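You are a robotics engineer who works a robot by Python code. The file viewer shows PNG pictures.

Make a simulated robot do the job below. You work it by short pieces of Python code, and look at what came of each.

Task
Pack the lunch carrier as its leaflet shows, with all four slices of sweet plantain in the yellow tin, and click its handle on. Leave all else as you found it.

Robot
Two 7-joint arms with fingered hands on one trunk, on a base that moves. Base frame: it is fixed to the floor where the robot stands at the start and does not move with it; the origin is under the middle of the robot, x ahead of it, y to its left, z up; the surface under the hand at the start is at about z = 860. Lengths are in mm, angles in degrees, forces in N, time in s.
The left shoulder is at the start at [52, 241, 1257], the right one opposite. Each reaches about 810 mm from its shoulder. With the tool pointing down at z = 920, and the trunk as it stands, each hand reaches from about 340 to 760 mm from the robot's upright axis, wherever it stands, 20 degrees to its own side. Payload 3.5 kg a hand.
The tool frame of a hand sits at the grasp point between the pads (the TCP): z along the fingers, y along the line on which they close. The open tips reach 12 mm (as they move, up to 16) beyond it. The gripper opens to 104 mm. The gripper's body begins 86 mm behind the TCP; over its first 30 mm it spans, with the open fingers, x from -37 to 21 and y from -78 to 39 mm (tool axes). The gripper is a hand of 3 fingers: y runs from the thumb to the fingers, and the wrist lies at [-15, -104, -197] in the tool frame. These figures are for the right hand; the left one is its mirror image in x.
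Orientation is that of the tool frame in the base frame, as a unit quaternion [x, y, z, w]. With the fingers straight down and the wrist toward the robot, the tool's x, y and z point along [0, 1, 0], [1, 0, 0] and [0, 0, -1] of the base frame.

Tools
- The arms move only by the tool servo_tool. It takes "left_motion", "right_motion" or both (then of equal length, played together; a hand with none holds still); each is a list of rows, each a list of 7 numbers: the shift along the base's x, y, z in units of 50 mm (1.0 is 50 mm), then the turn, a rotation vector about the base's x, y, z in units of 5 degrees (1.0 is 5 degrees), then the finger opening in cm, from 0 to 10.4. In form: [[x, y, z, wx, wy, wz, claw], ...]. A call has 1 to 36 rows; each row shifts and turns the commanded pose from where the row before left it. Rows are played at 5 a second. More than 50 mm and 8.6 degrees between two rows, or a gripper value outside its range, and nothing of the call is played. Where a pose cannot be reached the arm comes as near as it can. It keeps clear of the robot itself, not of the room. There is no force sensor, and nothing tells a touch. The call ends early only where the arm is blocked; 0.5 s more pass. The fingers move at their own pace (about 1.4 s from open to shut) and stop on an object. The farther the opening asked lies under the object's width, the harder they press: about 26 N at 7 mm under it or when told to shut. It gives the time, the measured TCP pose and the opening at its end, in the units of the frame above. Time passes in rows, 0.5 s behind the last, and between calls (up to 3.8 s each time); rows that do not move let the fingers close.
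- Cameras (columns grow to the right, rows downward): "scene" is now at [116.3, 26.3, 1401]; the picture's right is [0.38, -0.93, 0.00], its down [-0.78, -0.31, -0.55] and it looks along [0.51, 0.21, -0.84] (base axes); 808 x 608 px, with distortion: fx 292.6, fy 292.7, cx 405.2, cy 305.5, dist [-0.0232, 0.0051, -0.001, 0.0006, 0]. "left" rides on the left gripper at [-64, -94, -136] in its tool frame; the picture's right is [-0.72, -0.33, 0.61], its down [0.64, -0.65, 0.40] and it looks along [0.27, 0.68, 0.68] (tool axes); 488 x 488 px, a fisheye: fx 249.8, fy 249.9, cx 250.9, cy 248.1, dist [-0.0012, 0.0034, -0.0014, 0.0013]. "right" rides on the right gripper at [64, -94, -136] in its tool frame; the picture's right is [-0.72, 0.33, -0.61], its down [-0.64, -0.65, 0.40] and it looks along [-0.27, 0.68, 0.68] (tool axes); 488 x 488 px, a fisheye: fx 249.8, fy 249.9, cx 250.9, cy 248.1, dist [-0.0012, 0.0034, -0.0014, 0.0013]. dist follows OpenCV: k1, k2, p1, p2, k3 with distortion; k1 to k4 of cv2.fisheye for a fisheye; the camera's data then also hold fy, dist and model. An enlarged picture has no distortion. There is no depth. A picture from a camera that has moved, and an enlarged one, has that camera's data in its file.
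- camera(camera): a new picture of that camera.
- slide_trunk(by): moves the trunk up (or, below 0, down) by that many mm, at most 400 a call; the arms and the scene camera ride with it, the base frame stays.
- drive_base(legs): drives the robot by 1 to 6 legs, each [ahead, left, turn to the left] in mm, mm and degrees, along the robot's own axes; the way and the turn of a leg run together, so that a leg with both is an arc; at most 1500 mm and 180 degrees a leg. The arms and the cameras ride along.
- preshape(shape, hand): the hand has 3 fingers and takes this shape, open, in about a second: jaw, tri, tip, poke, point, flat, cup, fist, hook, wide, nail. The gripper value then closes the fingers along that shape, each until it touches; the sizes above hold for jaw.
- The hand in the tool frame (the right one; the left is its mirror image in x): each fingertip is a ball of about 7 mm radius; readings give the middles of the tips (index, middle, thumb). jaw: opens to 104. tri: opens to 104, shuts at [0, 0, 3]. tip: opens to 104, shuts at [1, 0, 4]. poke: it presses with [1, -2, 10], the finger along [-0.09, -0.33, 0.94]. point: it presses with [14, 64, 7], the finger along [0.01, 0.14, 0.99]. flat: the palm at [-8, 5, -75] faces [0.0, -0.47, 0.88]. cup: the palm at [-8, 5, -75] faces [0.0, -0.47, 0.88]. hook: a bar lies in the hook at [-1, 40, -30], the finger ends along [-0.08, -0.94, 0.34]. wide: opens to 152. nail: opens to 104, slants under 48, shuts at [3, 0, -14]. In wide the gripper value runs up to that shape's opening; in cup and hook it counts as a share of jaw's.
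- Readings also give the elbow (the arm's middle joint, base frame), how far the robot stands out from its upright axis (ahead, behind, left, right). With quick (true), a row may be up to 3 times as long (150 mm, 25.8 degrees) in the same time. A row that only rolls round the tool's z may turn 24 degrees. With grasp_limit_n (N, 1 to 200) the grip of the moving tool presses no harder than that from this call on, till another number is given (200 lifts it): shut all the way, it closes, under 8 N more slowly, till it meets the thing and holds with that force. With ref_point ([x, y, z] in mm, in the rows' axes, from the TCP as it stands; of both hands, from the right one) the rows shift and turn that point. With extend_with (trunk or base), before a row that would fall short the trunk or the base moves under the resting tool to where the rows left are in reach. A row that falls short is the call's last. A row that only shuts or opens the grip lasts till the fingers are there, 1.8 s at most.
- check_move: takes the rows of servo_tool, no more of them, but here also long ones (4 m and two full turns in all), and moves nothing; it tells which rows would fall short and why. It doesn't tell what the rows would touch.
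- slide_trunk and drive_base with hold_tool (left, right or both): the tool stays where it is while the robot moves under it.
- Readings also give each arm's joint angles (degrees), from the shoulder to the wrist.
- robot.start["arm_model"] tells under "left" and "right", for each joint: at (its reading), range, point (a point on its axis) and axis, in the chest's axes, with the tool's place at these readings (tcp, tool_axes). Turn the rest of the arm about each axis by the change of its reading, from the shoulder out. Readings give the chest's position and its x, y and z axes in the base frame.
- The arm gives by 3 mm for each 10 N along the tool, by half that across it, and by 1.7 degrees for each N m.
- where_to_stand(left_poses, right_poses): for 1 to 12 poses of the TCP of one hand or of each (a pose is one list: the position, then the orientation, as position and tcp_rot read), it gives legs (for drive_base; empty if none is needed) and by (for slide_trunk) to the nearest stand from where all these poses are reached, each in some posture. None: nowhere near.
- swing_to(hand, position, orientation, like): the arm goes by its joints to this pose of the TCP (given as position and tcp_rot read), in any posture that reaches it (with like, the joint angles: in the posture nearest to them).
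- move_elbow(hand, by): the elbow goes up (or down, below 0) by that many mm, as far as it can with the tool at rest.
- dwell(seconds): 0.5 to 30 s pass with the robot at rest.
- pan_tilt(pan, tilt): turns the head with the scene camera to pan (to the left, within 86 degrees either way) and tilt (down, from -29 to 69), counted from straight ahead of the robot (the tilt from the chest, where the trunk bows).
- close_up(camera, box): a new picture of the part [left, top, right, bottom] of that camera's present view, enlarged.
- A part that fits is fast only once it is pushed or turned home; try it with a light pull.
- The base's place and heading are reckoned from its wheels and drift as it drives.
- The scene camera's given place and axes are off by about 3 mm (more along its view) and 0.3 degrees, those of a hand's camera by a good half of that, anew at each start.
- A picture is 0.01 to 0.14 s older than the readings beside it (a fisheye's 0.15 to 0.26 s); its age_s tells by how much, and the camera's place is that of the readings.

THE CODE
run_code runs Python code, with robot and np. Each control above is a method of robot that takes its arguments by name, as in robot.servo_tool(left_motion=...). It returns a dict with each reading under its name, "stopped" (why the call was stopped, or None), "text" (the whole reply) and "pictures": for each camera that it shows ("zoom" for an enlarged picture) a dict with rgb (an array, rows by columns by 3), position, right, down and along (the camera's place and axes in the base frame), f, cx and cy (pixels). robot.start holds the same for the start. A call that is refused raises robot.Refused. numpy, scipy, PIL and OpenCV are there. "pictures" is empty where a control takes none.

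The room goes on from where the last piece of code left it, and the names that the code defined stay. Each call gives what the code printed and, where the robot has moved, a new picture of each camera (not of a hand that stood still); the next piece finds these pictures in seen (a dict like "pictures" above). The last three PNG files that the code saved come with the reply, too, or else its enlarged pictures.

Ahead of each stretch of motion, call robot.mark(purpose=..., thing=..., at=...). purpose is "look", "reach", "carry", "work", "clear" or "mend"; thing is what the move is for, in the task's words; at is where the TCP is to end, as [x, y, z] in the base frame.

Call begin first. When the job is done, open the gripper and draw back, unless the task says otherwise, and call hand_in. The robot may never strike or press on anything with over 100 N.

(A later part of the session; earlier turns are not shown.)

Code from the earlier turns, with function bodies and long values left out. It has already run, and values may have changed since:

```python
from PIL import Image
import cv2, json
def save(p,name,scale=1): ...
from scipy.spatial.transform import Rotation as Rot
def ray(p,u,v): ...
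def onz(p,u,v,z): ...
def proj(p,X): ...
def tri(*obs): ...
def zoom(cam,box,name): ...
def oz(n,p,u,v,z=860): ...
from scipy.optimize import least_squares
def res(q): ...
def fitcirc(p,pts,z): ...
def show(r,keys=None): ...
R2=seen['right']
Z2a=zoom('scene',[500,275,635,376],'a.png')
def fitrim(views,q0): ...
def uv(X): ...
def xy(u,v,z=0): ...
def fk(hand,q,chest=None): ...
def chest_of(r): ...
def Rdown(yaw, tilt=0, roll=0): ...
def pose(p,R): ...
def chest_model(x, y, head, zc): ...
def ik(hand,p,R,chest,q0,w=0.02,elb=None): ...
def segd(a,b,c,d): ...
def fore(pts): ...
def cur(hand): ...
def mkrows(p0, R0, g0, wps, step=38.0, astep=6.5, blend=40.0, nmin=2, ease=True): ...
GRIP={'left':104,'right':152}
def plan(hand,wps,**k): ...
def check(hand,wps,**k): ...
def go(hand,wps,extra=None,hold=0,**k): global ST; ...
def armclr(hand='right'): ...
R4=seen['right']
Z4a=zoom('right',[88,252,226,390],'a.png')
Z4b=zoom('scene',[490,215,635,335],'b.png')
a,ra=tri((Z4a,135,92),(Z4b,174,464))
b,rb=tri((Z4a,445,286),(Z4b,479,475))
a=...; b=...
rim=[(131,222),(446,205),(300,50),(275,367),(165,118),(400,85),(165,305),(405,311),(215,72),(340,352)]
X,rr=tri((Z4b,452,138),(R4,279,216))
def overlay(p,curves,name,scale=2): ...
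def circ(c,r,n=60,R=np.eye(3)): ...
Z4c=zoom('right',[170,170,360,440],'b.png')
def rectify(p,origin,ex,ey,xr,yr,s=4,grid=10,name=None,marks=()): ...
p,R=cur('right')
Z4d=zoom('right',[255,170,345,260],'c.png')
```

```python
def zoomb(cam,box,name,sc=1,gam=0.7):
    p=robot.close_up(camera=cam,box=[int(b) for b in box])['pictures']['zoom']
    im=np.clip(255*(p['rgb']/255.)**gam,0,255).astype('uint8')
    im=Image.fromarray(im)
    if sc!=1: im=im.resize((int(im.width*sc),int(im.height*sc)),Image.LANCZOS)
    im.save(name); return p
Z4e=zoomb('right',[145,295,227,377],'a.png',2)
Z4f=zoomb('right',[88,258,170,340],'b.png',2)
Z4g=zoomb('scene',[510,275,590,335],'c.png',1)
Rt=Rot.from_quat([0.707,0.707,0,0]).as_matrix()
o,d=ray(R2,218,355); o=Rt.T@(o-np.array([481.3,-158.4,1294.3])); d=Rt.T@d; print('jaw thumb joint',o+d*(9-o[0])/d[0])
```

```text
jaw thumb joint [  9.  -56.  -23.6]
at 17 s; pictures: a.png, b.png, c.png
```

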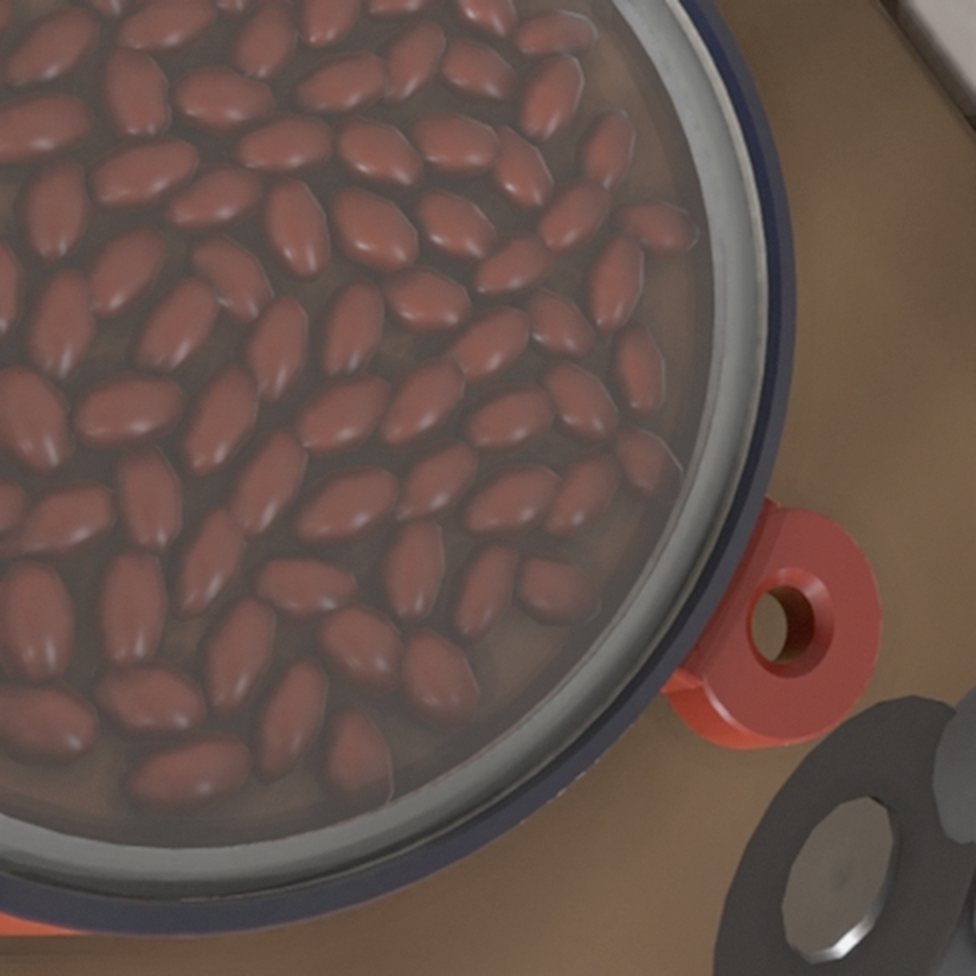

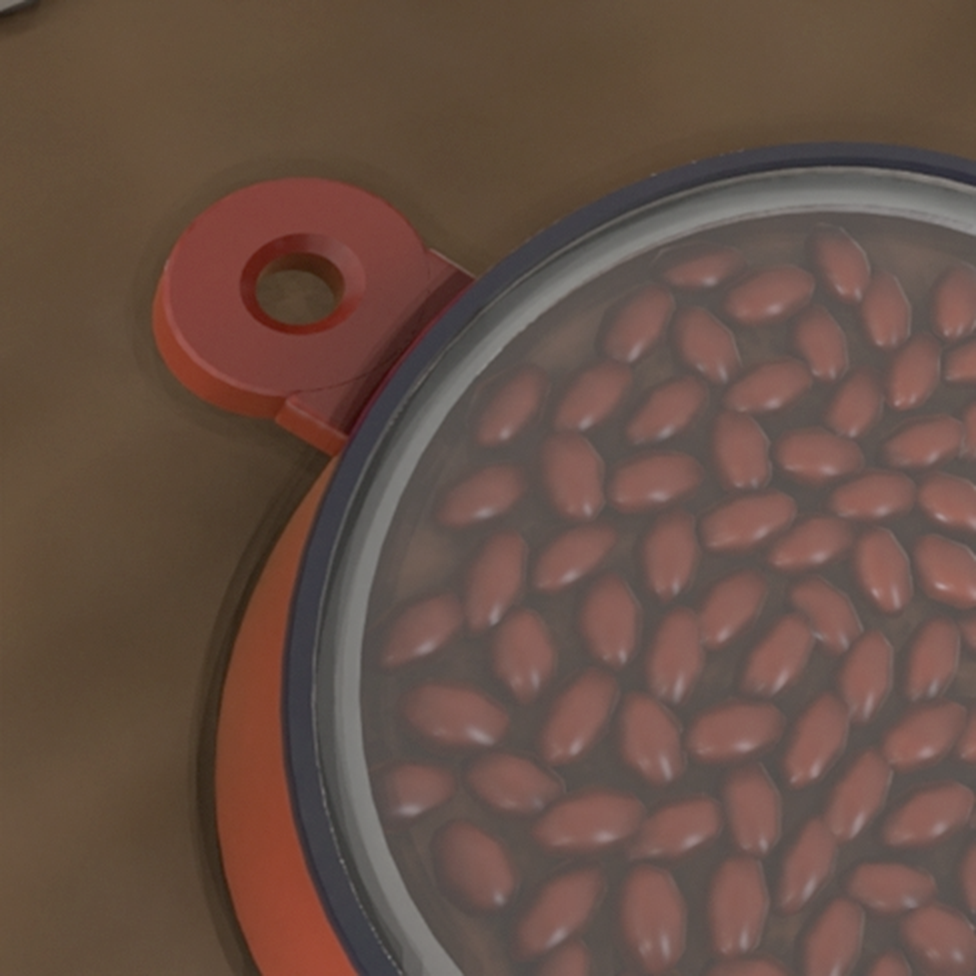

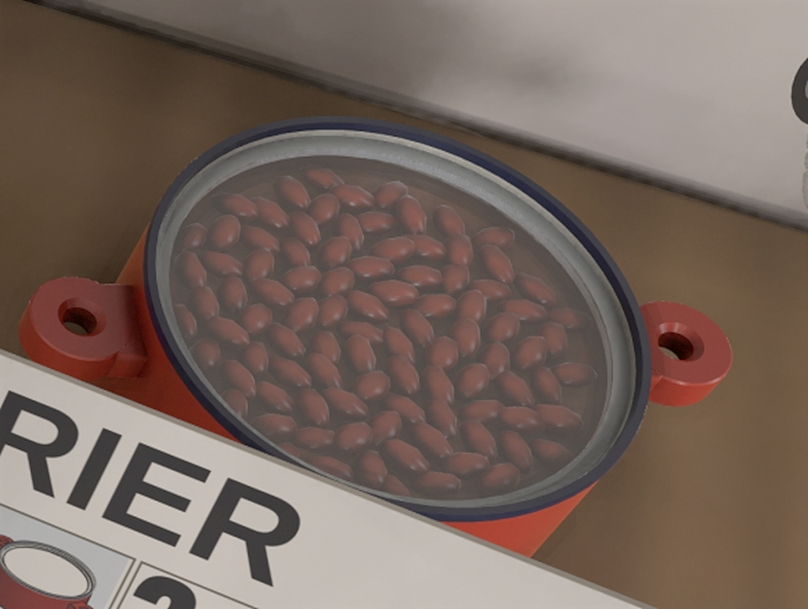

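```python
robot.mark(purpose='reach',thing='red tin',at=[681,86,920])
ST=robot.move_elbow(hand='right',by=60); show(ST,['right_j','right_el','right_pos'])
RY=38.4; RC=np.array([691,73.5,0]); Rg=Rdown(RY,-5)
G=RC+16*Rg[:,0]
r=go('right',[(G+[0,0,1040],Rg,152),(G+[0,0,985],Rg,152)],step=30); armclr()
```

```text
stopped None
right_position [688.3, 60.9, 1090.4]
right_joint angles [-40.9, 50.5, 38.2, 98.1, 45.5, -50.0, 24.5]
right_elbow [435.9, -225.5, 1328.3]
stopped None | pos [682.1  85.2 986.2] err [ 1.  -0.8  1.2] rot err [-0.2  0.2  0.1] grip 151.7 
 joints [-22.0, 50.3, 14.7, 78.2, 44.7, -41.7, 19.9] elbow [445.7, -172.3, 1291.4] tips [[5.2, 81.8, -13.4], [-10.9, 82.6, -13.2], [0.0, -83.8, -14.9]] chest [1.4, 3.3, 1477.1]
forearm/upper clr to leaflet top 113 170
at 20 s; pictures: scene, right
```

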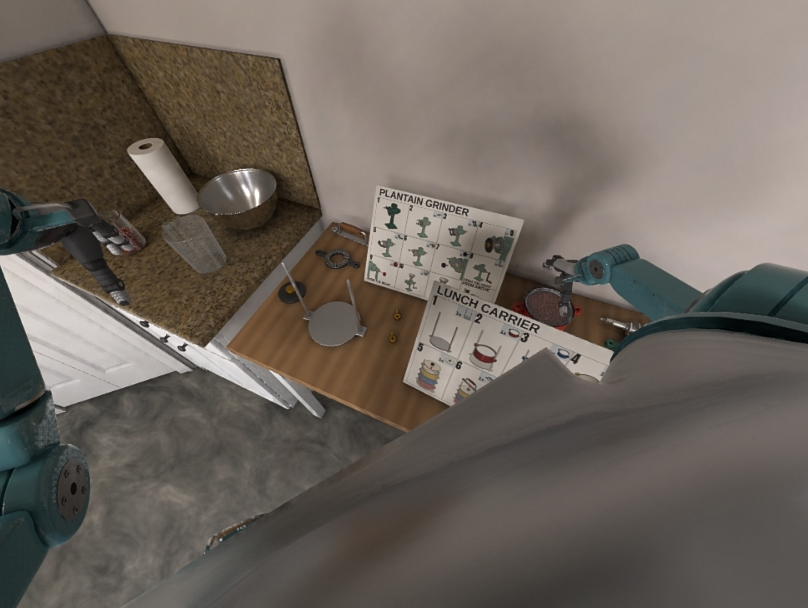

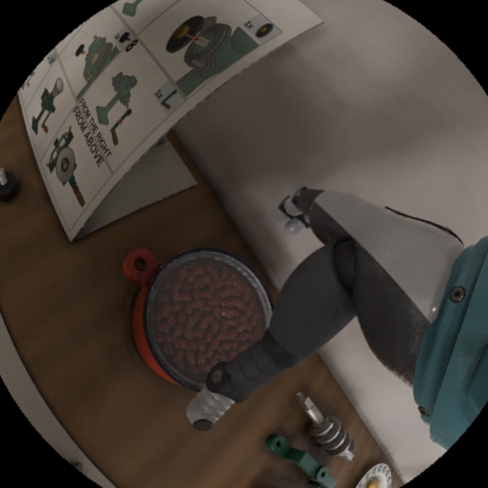

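```python
from scipy.ndimage import map_coordinates, gaussian_filter
Z5a=zoomb('right',[115,235,285,405],'a.png',2)
def edgepts(p,c,r,R=np.eye(3),score=None,span=4,n=120,sign=-1,minv=8):
    # radial search for the strongest edge of score (image -> 2D) round a circle; returns pixels
    img=gaussian_filter(score(p['rgb'].astype(float)),0.8); out=[]
    ds=np.arange(-span,span+.01,0.05)
    for t in np.linspace(0,2*np.pi,n,endpoint=False):
        e=R@np.array([np.cos(t),np.sin(t),0]); P=np.array(c,float)+(r+ds)[:,None]*e; q=proj(p,P)
        if q.min()<2 or q[:,0].max()>img.shape[1]-3 or q[:,1].max()>img.shape[0]-3: continue
        v=map_coordinates(img,[q[:,1],q[:,0]],order=3); k=8; g=sign*(v[2*k:]-v[:-2*k]); i=g.argmax()
        if g[i]>minv and 0<i<len(g)-1: out.append((*q[i+k],t))
    return np.array(out)
navy=lambda im:(im[...,2]-im[...,0])
E4=edgepts(Z4a,[691,73.5,930],69.5,score=navy,span=3,minv=4); E5=edgepts(Z5a,[691,73.5,930],69.5,score=navy,span=3,minv=4)
def fitrim2(views,q0,fixR=None,fixz=None):
    rays=[[ray(p,u,v) for u,v in pts[:,:2]] for p,pts in views]
    O=np.array([o for rs in rays for o,d in rs]);D=np.array([d for rs in rays for o,d in rs])
    def res(q):
        z=q[2] if fixz is None else fixz; P=O+D*((z-O[:,2])/D[:,2])[:,None]
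        return np.linalg.norm(P[:,:2]-q[:2],axis=1)-(q[3] if fixR is None else fixR)
    s=least_squares(res,q0,loss='soft_l1',f_scale=0.2); return s.x,np.percentile(np.abs(s.fun),[50,80,95]).round(2).tolist(),len(O)
print(fitrim2([(Z4a,E4),(Z5a,E5)],[691,73,930,70]))
for z in (928,930,932): print(z,fitrim2([(Z4a,E4)],[691,73,930,70],fixz=z),fitrim2([(Z5a,E5)],[691,73,930,70],fixz=z))
def dots(p,pts,name,sc=2):
    im=cv2.resize(np.clip(255*(p['rgb']/255.)**.7,0,255).astype('uint8'),None,fx=sc,fy=sc,interpolation=cv2.INTER_CUBIC)
    for q in pts: cv2.circle(im,(int(round((q[0]+.5)*sc-.5)),int(round((q[1]+.5)*sc-.5))),1,(0,255,0),-1)
    Image.fromarray(im).save(name)
dots(Z5a,E5,'a.png');dots(Z4a,E4,'b.png')
```

```text
(array([689.7,  73. , 931.7,  68.8]), [0.34, 0.56, 1.19], 201)
928 (array([691. ,  73.5, 930. ,  69.9]), [0.11, 0.2, 0.39], 120) (array([692.1,  71.9, 929.9,  69.9]), [0.13, 0.25, 0.42], 81)
930 (array([690.2,  73.4, 930. ,  69.4]), [0.11, 0.2, 0.39], 120) (array([690.9,  72.1, 930. ,  69.3]), [0.13, 0.25, 0.42], 81)
932 (array([689.4,  73.3, 930. ,  69. ]), [0.11, 0.2, 0.39], 120) (array([689.8,  72.2, 930. ,  68.6]), [0.13, 0.25, 0.41], 81)
at 20 s; pictures: a.png, b.png
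```

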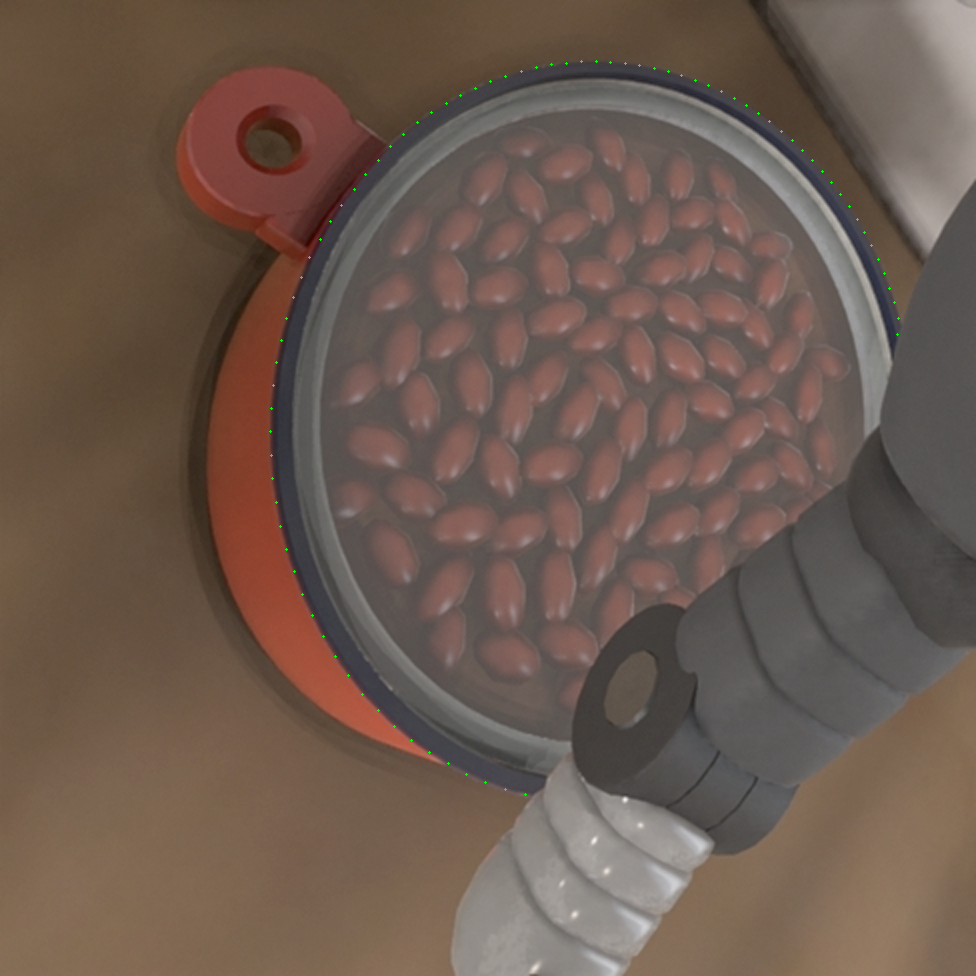

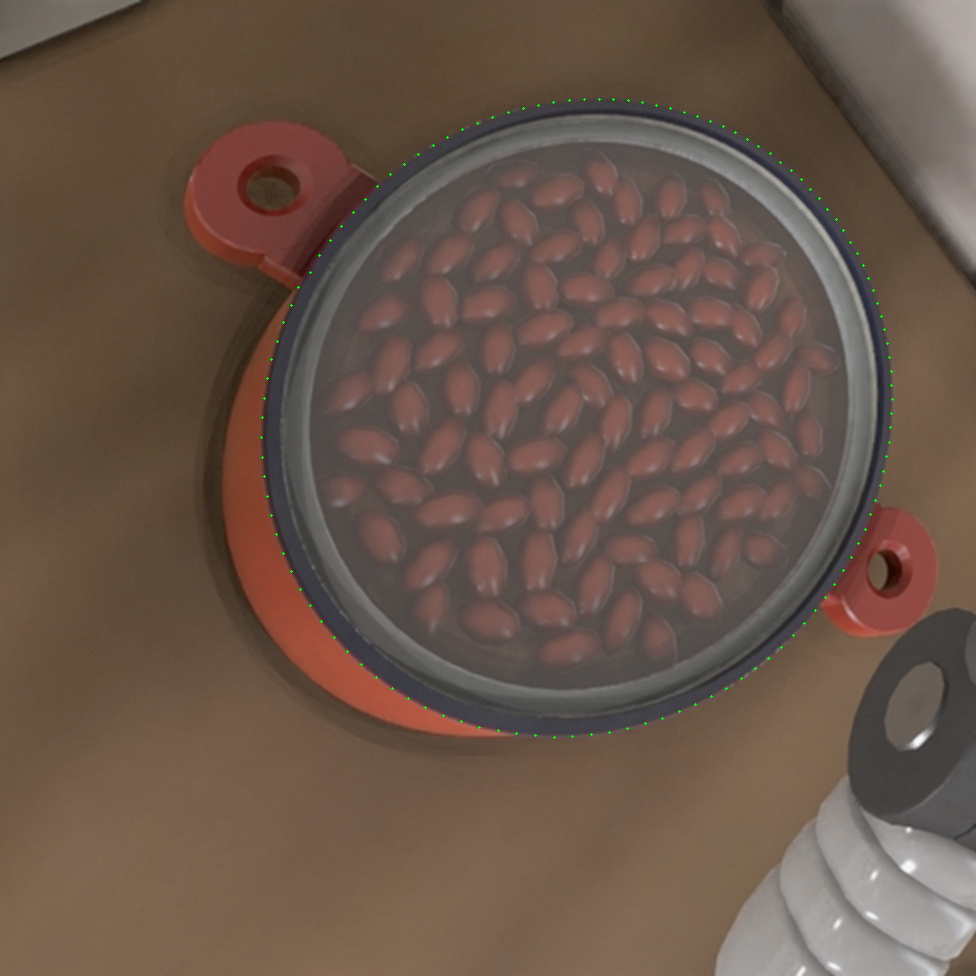

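```python
RC=np.array([690.5,72.5,0]); G=RC+16*Rg[:,0]+1.0*Rdown(RY)[:,1]
r=go('right',[(G+[0,0,920],Rg,144)],step=16); armclr()
p,R=cur('right'); print('tips base',np.array(ST['right_fingertips'])@R.T+p)
Z6a=zoomb('right',[130,190,370,430],'a.png',2); Z6b=zoomb('scene',[505,255,625,345],'b.png')
```

```text
stopped None | pos [681.8  85.4 920.4] err [ 0.5 -0.3  0.4] rot err [ 0.1 -0.1  0.1] grip 144.5 
 joints [-11.3, 45.2, 6.0, 61.6, 46.2, -31.9, 11.0] elbow [436.8, -136.7, 1264.0] tips [[6.6, 78.8, -11.0], [-10.7, 78.8, -9.7], [-0.7, -79.5, -12.0]] chest [1.4, 3.2, 1477.1]
forearm/upper clr to leaflet top 70 141
tips base [[739.9 140.  924.7]
 [750.5 126.4 923.4]
 [621.1  36.1 939.1]]
at 21 s; pictures: scene, right, a.png, b.png
```

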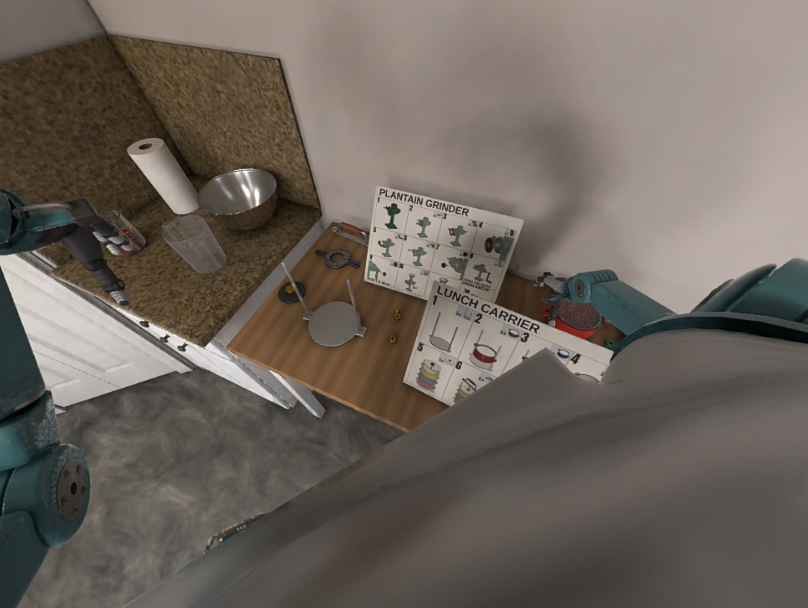

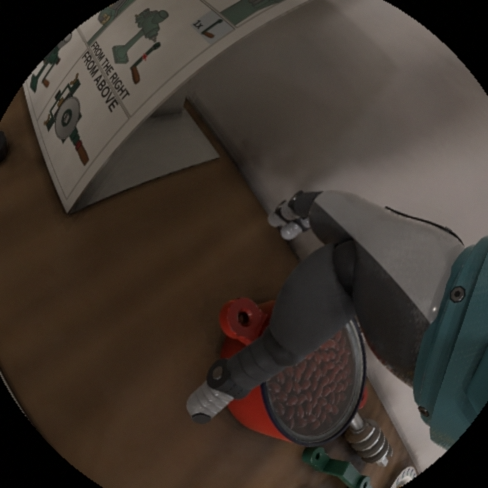

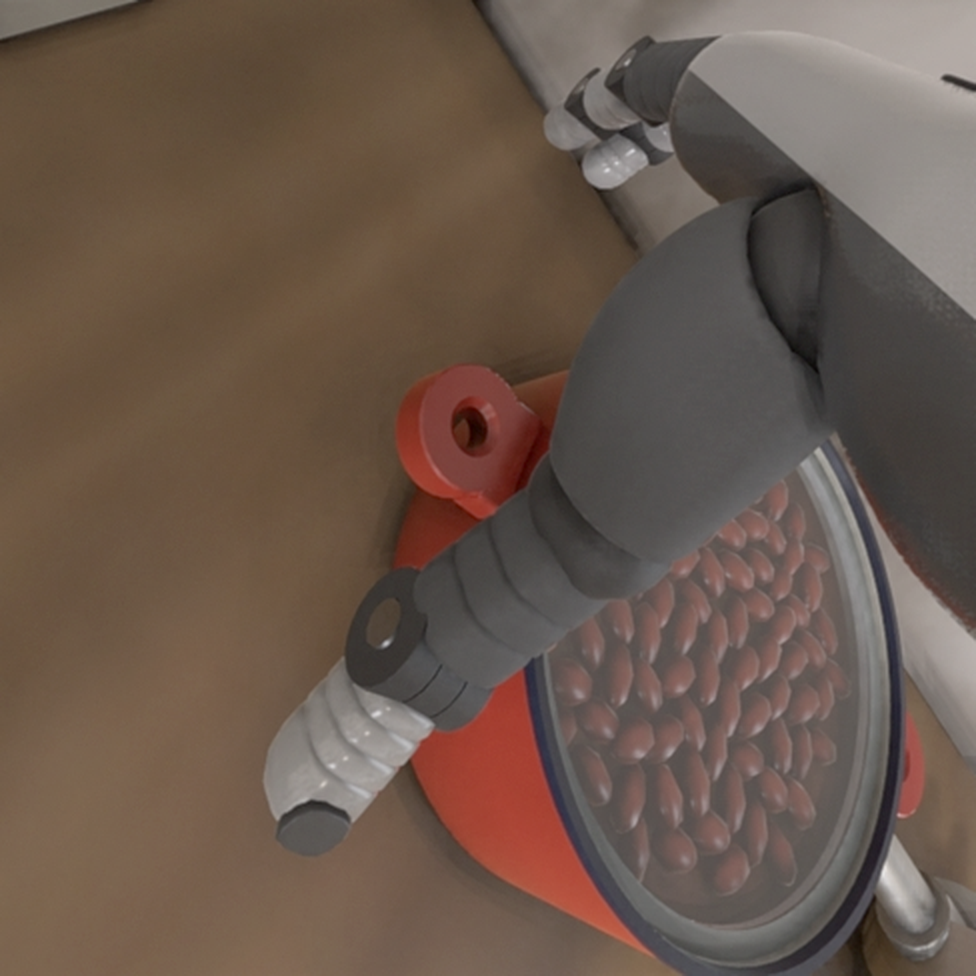

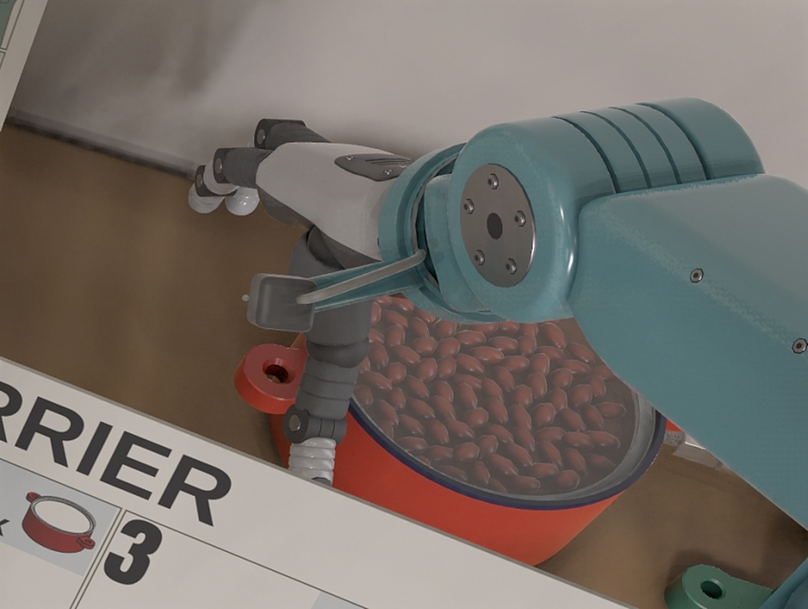

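```python
R6=seen['right'];S6=seen['scene']
Z6c=zoomb('right',[210,280,420,488],'a.png',2); Z6d=zoomb('scene',[540,285,660,375],'b.png')
print('near lug',tri((Z6a,237,213),(Z6b,276,372)))
pts=np.array([(263,335),(280,410),(310,462),(452,330),(445,280),(445,420),(420,468),(415,222)])
for z in (926,930,934): print(z,fitrim2([(Z6a,pts)],[720,0,930,70],fixz=z), fitrim2([(Z6b,np.array([(352,410),(400,458),(470,497),(540,509),(610,490),(655,452),(667,420)]))],[720,0,930,70],fixz=z))
print('bracket hole before',onz(Z4b,0,0,865)*0,onz(Z2a,738,487,868),'now',onz(Z6b,714,587,868))
print('auger tip before',onz(Z4b,600,525,870))
```

```text
near lug (array([670.7,  69.5, 933.7]), [2.0, 2.0])
926 (array([737.2,   2.8, 930. ,  72.2]), [0.53, 2.4, 3.27], 8) (array([741.9,  -1. , 930. ,  69.5]), [0.18, 1.76, 2.26], 7)
930 (array([732.6,   5.1, 930. ,  70.1]), [0.51, 2.34, 3.17], 8) (array([738. ,  -0.7, 933.4,  69.1]), [0.18, 1.75, 2.24], 7)
934 (array([727.9,   7.5, 930.5,  68. ]), [0.49, 2.29, 3.07], 8) (array([734.1,  -0.3, 929.8,  68.7]), [0.18, 1.74, 2.23], 7)
bracket hole before [0. 0. 0.] [ 749.1 -138.8  868. ] now [ 752.2 -126.1  868. ]
auger tip before [812.3 -73.  870. ]
at 21 s; pictures: a.png, b.png
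```

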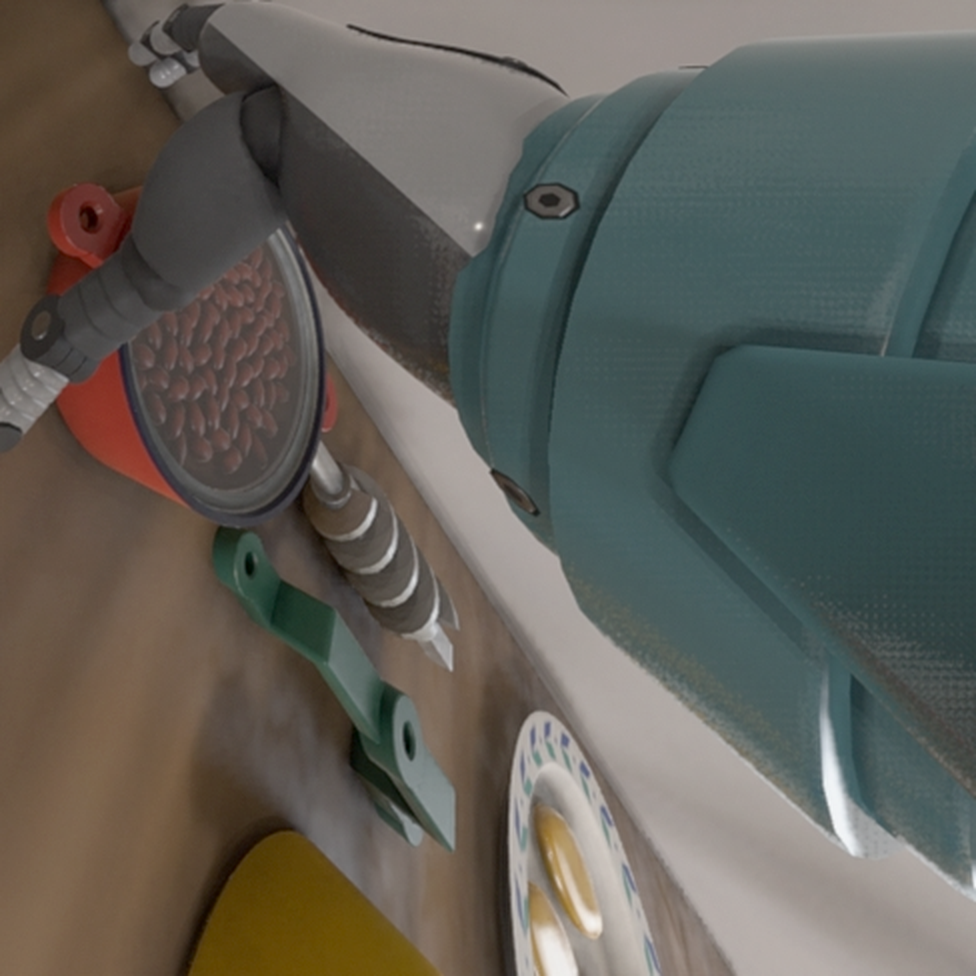

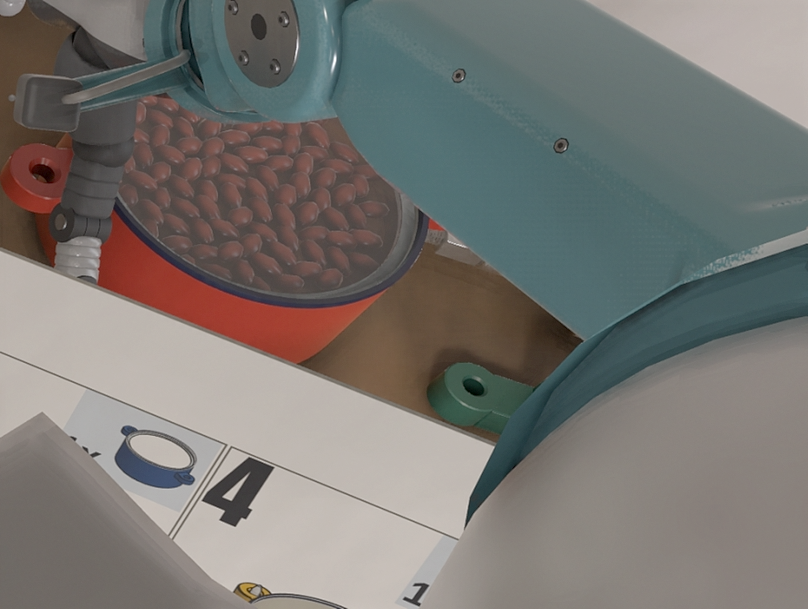

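```python
def fitcirc3(views,q0,R0=69.3):
    rays=[ray(p,u,v) for p,pts in views for u,v in np.array(pts)[:,:2]]
    O=np.array([o for o,d in rays]);D=np.array([d for o,d in rays])
    def res(q):
        n=Rot.from_rotvec([q[3]/57.3,q[4]/57.3,0]).apply([0,0,1]); t=((q[:3]-O)@n)/(D@n); P=O+D*t[:,None]
        return (np.linalg.norm(P-q[:3],axis=1)-R0)*np.abs(D@n)**.5
    s=least_squares(res,q0,loss='soft_l1',f_scale=0.3); return s.x,np.percentile(np.abs(s.fun),[50,80,95]).round(2).tolist(),len(O)
ph=np.array([(119,360),(130,420),(160,478),(200,515),(243,528),(290,500),(318,440),(327,370),(318,290),(295,230)])/2
ps=np.array([(116,210),(150,250),(215,290),(300,308),(370,296),(412,265),(430,220)])
print(fitcirc3([(Z6c,ph)],[735,2,930,0,0])); print(fitcirc3([(Z6d,ps)],[735,2,930,0,0])); q,_,_=fitcirc3([(Z6c,ph),(Z6d,ps)],[735,2,930,0,0]); print(q,_)
Rq=Rot.from_rotvec([q[3]/57.3,q[4]/57.3,0]).as_matrix()
overlay(Z6d,[circ(q[:3],69.3,R=Rq),circ(q[:3]-Rq[:,2]*70,69.3,R=Rq)],'a.png',1)
overlay(Z6c,[circ(q[:3],69.3,R=Rq),circ(q[:3]-Rq[:,2]*70,69.3,R=Rq)],'b.png',2)
print(ST['text'][:300]); print([ (p['age_s']) for p in (R6,S6,Z6a,Z6c)])
r=robot.camera(camera='right'); print(r['text'][:200]); save(r['pictures']['right'],'c.png',2)
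```

```text
(array([729.9,   6.6, 933.1,   1.5,  -0.9]), [0.16, 0.31, 0.58], 10)
(array([778.4,  -8.7, 886.5,  -4.8,  -4.2]), [0.03, 0.05, 0.05], 7)
[735.4   0.8 930.5   3.3  -0.4] 17
t: 21.1
left_position: [-6.6, 566.5, 1297.0]
left_tcp_rot: [0.159, 0.987, 0.0, 0.0]
left_grip_width: 103.8
left_shape: jaw
left_fingertips: [[-6.2, 57.4, 2.5], [11.0, 59.5, 4.4], [-0.5, -58.5, 2.3]]
left_joint angles: [47.4, 11.0, -17.8, 101.7, 14.0, -107.5, 20.5]
left_elbow: [-193.9, 337.0, 1291.6]
[0.164, 0.025, 0.164, 0.164]
taken
at 21 s; pictures: a.png, b.png, c.png
```

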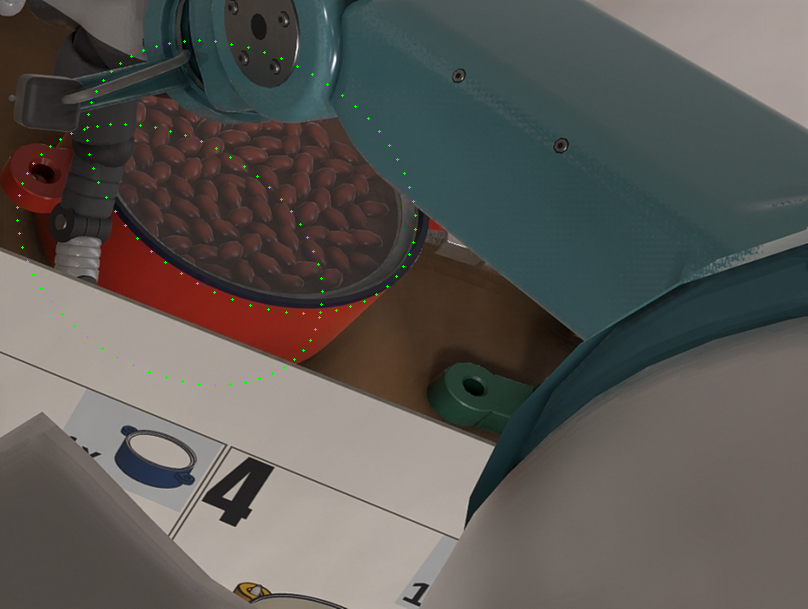

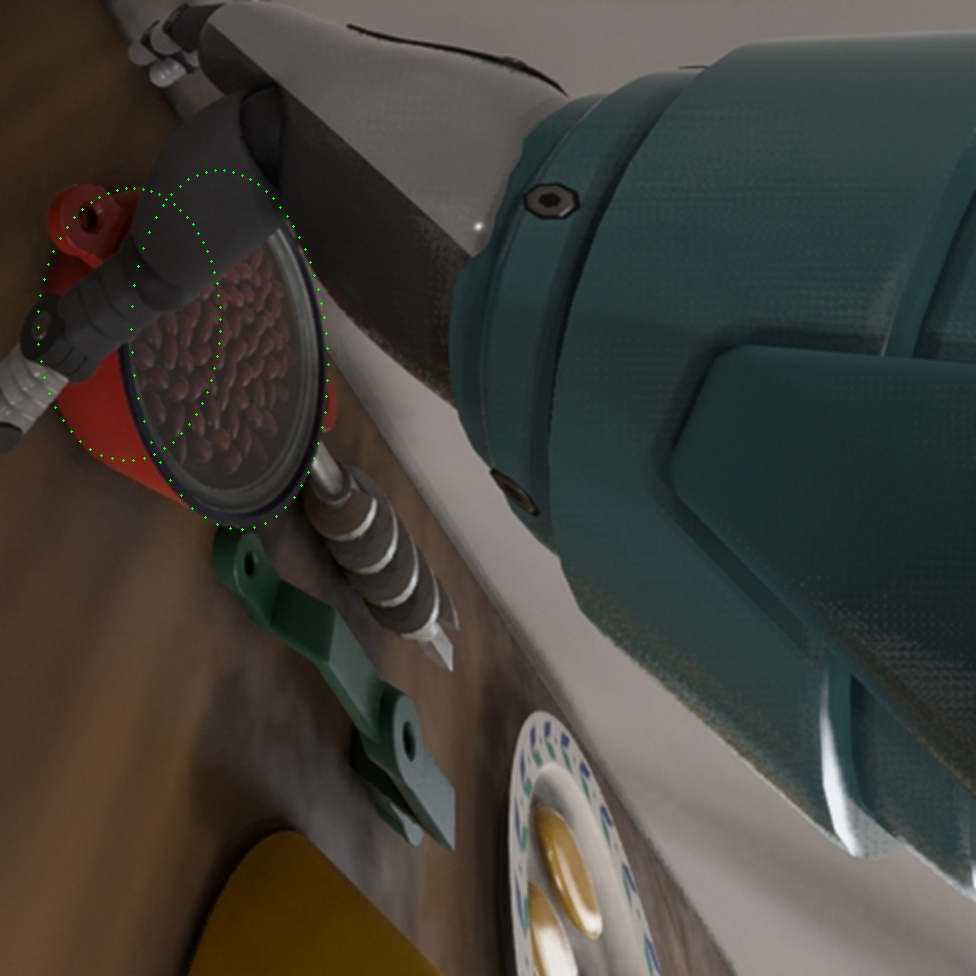

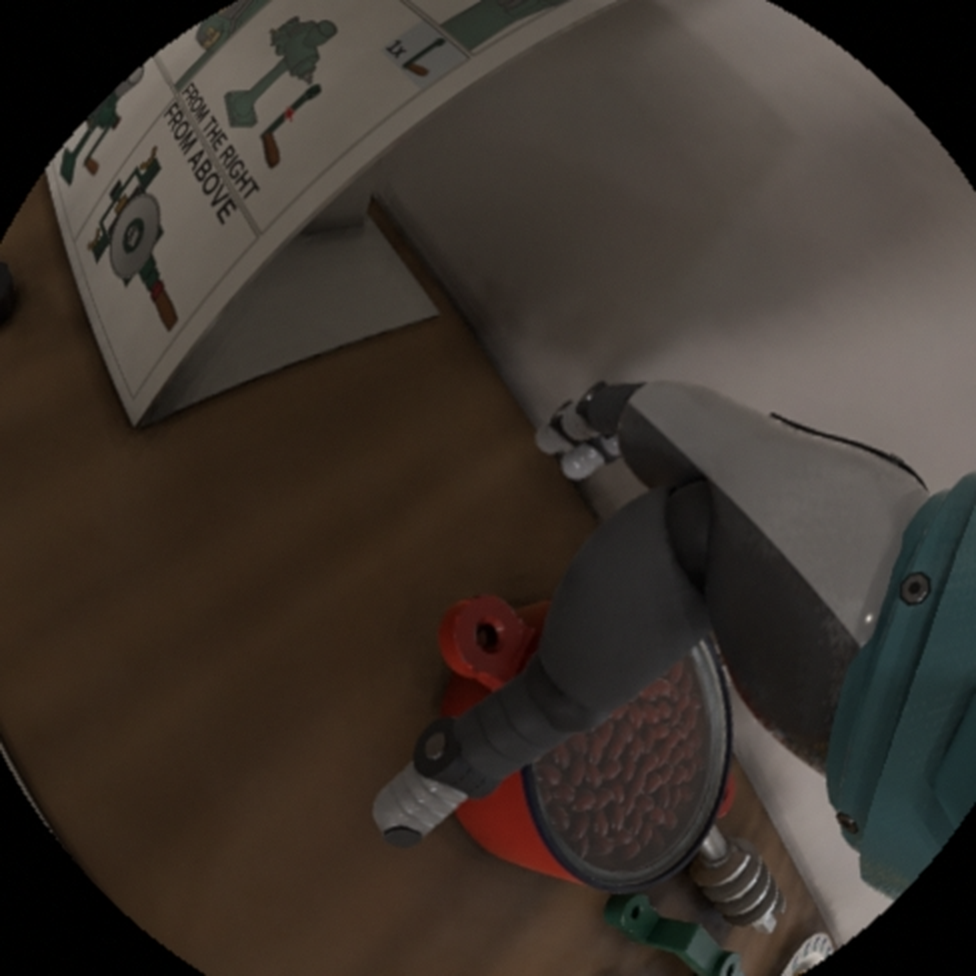

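```python
def to_tool(p,u,v,x,pose_=None):
    P,R=pose_ or cur('right'); o,d=ray(p,u,v); o=R.T@(o-P); d=R.T@d; return o+d*(x-o[0])/d[0]
for x in (7,9,11): print(x,'144:',to_tool(Z6a,382/2,620/2,x),'152:',to_tool(Z5a,630/2,688/2,x,(np.array([682.1,85.2,986.2]),Rg)))
p,R=cur('right')
tips=np.array(ST['right_fingertips'])@R.T+p
cs=[]
for t in tips:
    d=t-R6['position']; d/=np.linalg.norm(d); a=np.cross(d,[0,0,1]); a/=np.linalg.norm(a); cs.append(circ(t,7,40,np.stack([a,np.cross(d,a),d],1)))
overlay(Z6a,cs,'a.png',2)
cs=[]
for t in tips:
    d=t-S6['position']; d/=np.linalg.norm(d); a=np.cross(d,[0,0,1]); a/=np.linalg.norm(a); cs.append(circ(t,7,20,np.stack([a,np.cross(d,a),d],1)))
overlay(Z6b,cs+[circ([690.5,72.5,930],69.3)],'b.png',1)
```

```text
7 144: [  7.  -63.9 -26.9] 152: [  7.  -65.5 -28.7]
9 144: [  9.  -65.  -30.7] 152: [  9.  -66.5 -32.6]
11 144: [ 11.  -66.1 -34.6] 152: [ 11.  -67.5 -36.4]
at 21 s; pictures: a.png, b.png
```

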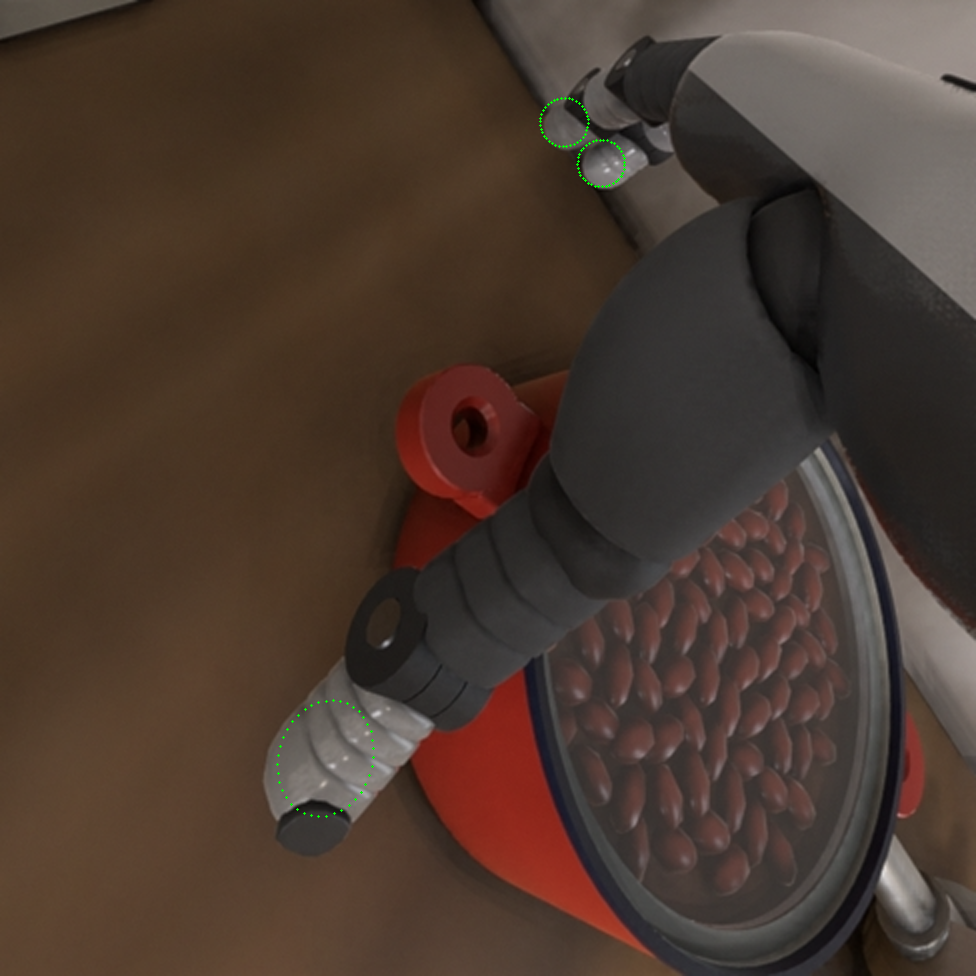

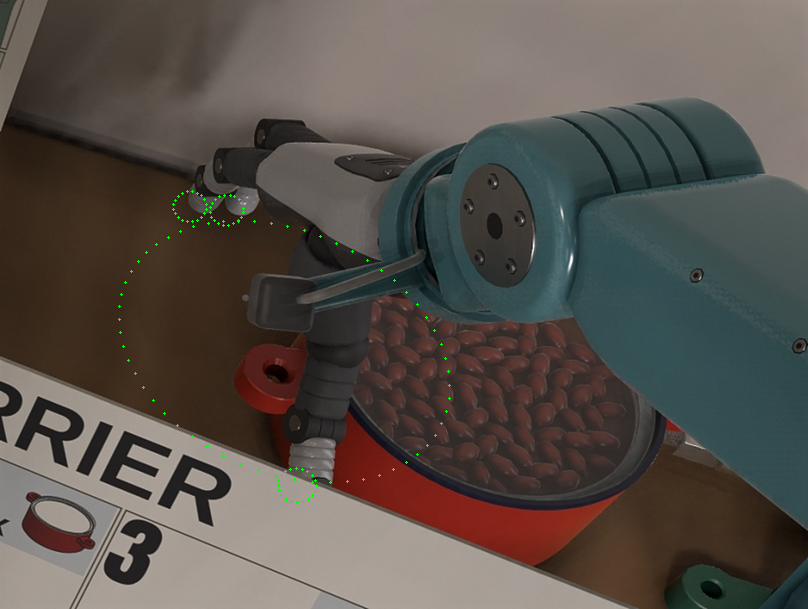

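```python
robot.mark(purpose='mend',thing='red tin',at=[741,-4,975])
RY=44; Rg=Rdown(RY,-5); RC=np.array([733,5,0]); G=RC-12*Rg[:,0]+2*Rdown(RY)[:,1]
p,R=cur('right'); GRIP['right']=152
r=go('right',[(p+[0,0,52],R,152),(G+[0,0,980],Rg,152)],step=22,blend=12); armclr()
Z7a=zoomb('right',[90,210,290,410],'a.png',2)
```

```text
stopped None | pos [741.7  -3.3 977. ] err [-1.1 -1.1 -3. ] rot err [ 0.3  0.1 -0.1] grip 151.9 
 joints [-23.2, 54.7, 18.0, 55.3, 81.6, -34.4, -24.2] elbow [459.5, -170.3, 1310.7] tips [[5.6, 81.8, -13.8], [-10.5, 83.0, -13.6], [-0.5, -83.5, -14.9]] chest [1.5, 3.1, 1477.1]
forearm/upper clr to leaflet top 136 185
at 23 s; pictures: scene, right, a.png
```

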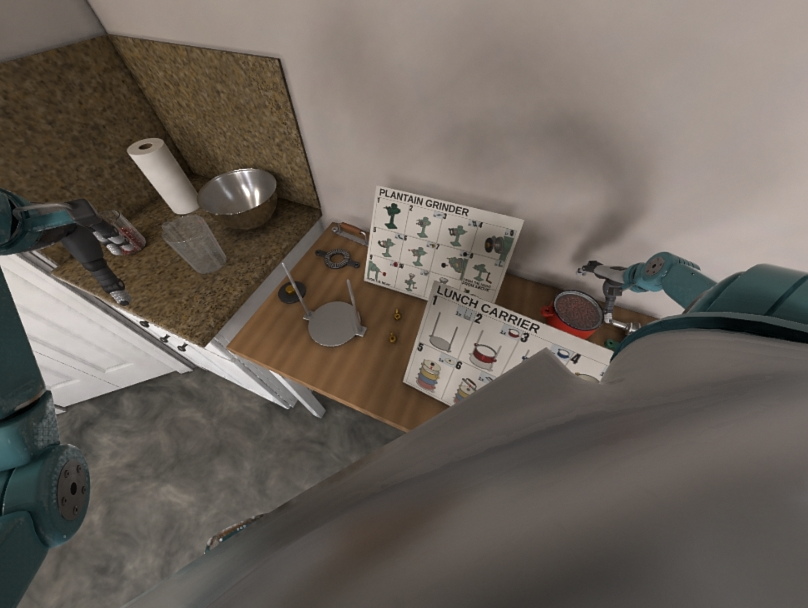

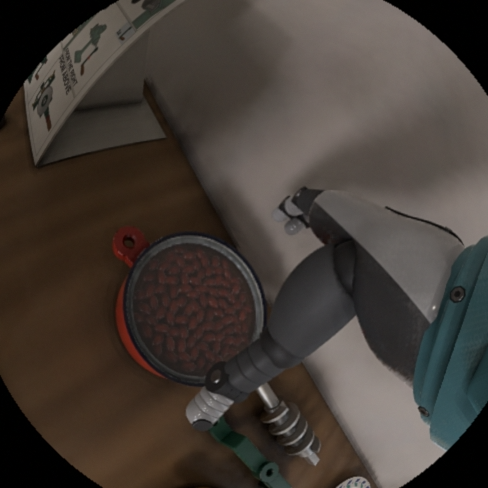

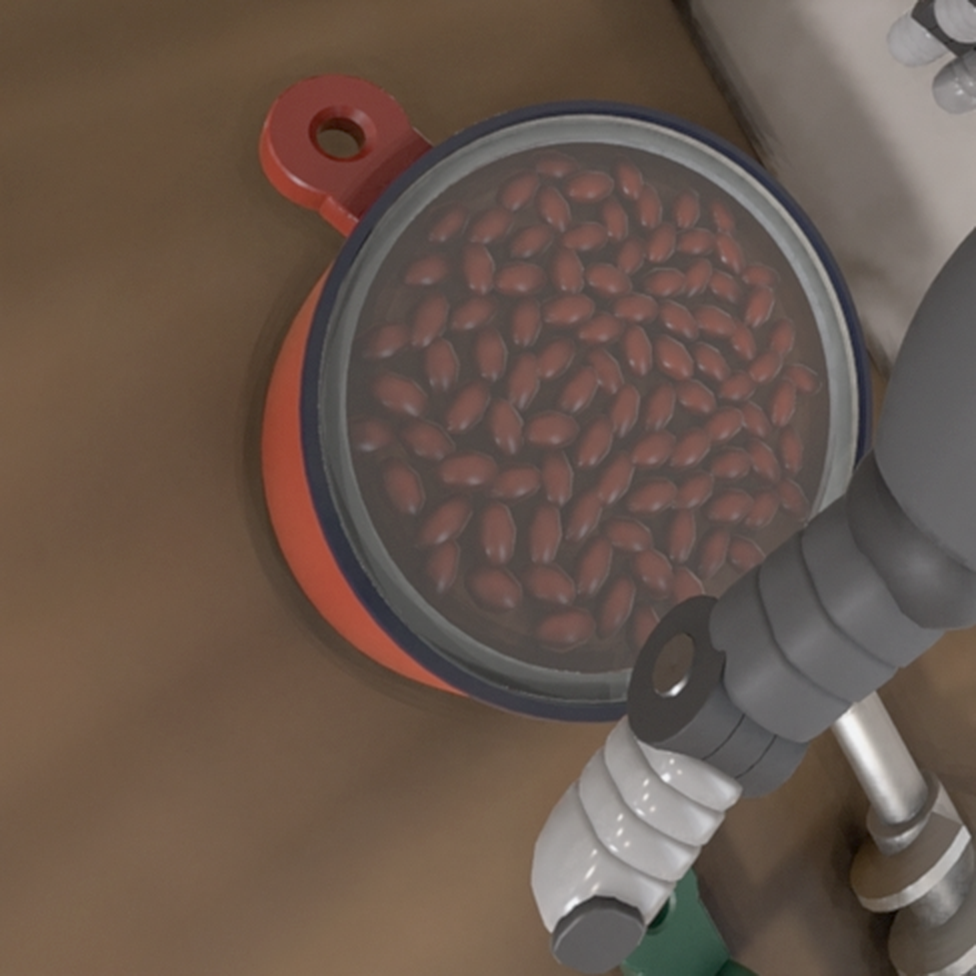

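```python
E7=edgepts(Z7a,[733,5,930],69.3,score=navy,span=6,minv=4)
print(fitrim2([(Z7a,E7)],[733,5,930,70],fixR=69.3), fitrim2([(Z7a,E7)],[733,5,930,70],fixz=930), fitcirc3([(Z7a,E7)],[733,5,930,0,0]))
q=fitrim2([(Z7a,E7)],[733,5,930,70],fixR=69.3)[0]
lug=onz(Z7a,339/2,132/2,q[2]-9); print('lug',lug,np.linalg.norm(lug[:2]-q[:2]),np.degrees(np.arctan2(*(lug[:2]-q[:2])[::-1])))
p,R=cur('right'); tips=np.array(ST['right_fingertips'])@R.T+p; print(tips,np.linalg.norm(tips[:,:2]-q[:2],axis=1)-69.3-7)
c=robot.check_move(right_motion=[[0,0,-57/50,0,0,0,15.2]]); print(c['text'])
```

```text
(array([736.7,   0.2, 929.7,  70. ]), [0.12, 0.19, 0.31], 78) (array([736.5,   0.1, 930. ,  69.2]), [0.12, 0.19, 0.31], 78) (array([736.8,   0.1, 928.8,   0.4,  -0.6]), [0.07, 0.14, 0.33], 78)
lug [683.   65.7 920.7] 84.67619155548775 129.33074870628838
[[797.4  58.  983.8]
 [809.4  47.2 983.5]
 [683.1 -60.5 998.9]] [ 7.6 10.4  4.7]
every row is in reach
right fingertips at the last pose, as now bent (base frame): [[798.0, 60.0, 929.0], [810.0, 48.0, 928.0], [683.0, -59.0, 944.0]]
at 23 s; pictures: scene
```

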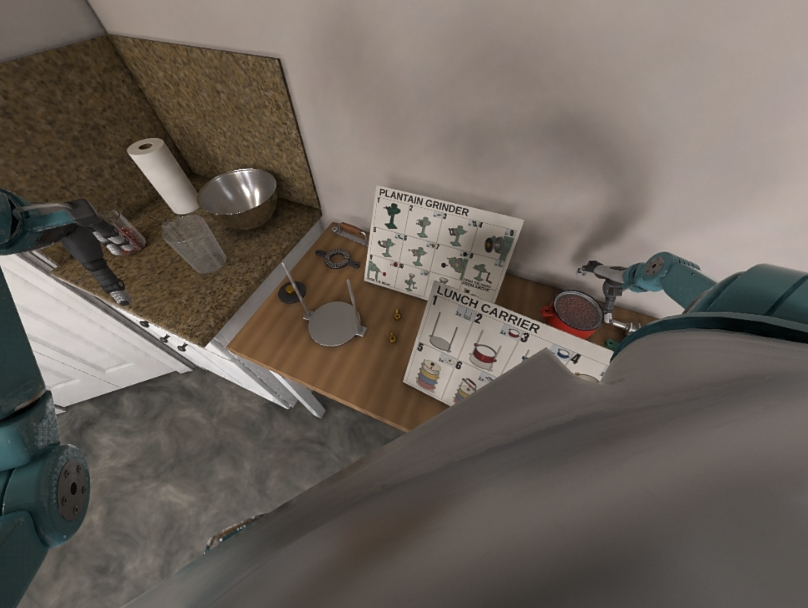

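```python
robot.mark(purpose='reach',thing='red tin',at=[743,-7,916])
RY=39.3; Rg=Rdown(RY,-5); RC=np.array([736.6,0.1,0]); G=RC-10*Rg[:,0]+1.5*Rdown(RY)[:,1]
r=go('right',[(G+[0,0,950],Rg,152),(G+[0,0,916],Rg,152)],step=12,blend=8); armclr()
Z8a=zoomb('right',[130,170,370,410],'a.png',2); Z8b=zoomb('scene',[530,255,650,345],'b.png')
E8=edgepts(Z8a,[736.6,0.1,930],69.3,score=navy,span=5,minv=4); print(fitrim2([(Z8a,E8)],[736,0,930,70],fixR=69.3))
```

```text
stopped None | pos [744.8  -5.9 917.2] err [0.7 0.8 1.2] rot err [-0.1 -0.   0.1] grip 151.9 
 joints [-3.1, 47.9, 13.2, 31.4, 83.3, -31.5, -41.7] elbow [457.3, -110.5, 1277.0] tips [[5.6, 81.8, -13.8], [-10.5, 83.0, -13.6], [-0.5, -83.5, -14.9]] chest [1.4, 3.3, 1477.1]
forearm/upper clr to leaflet top 90 145
(array([733.8,   3. , 928.3,  70. ]), [0.22, 0.57, 5.39], 88)
at 25 s; pictures: scene, right, a.png, b.png
```

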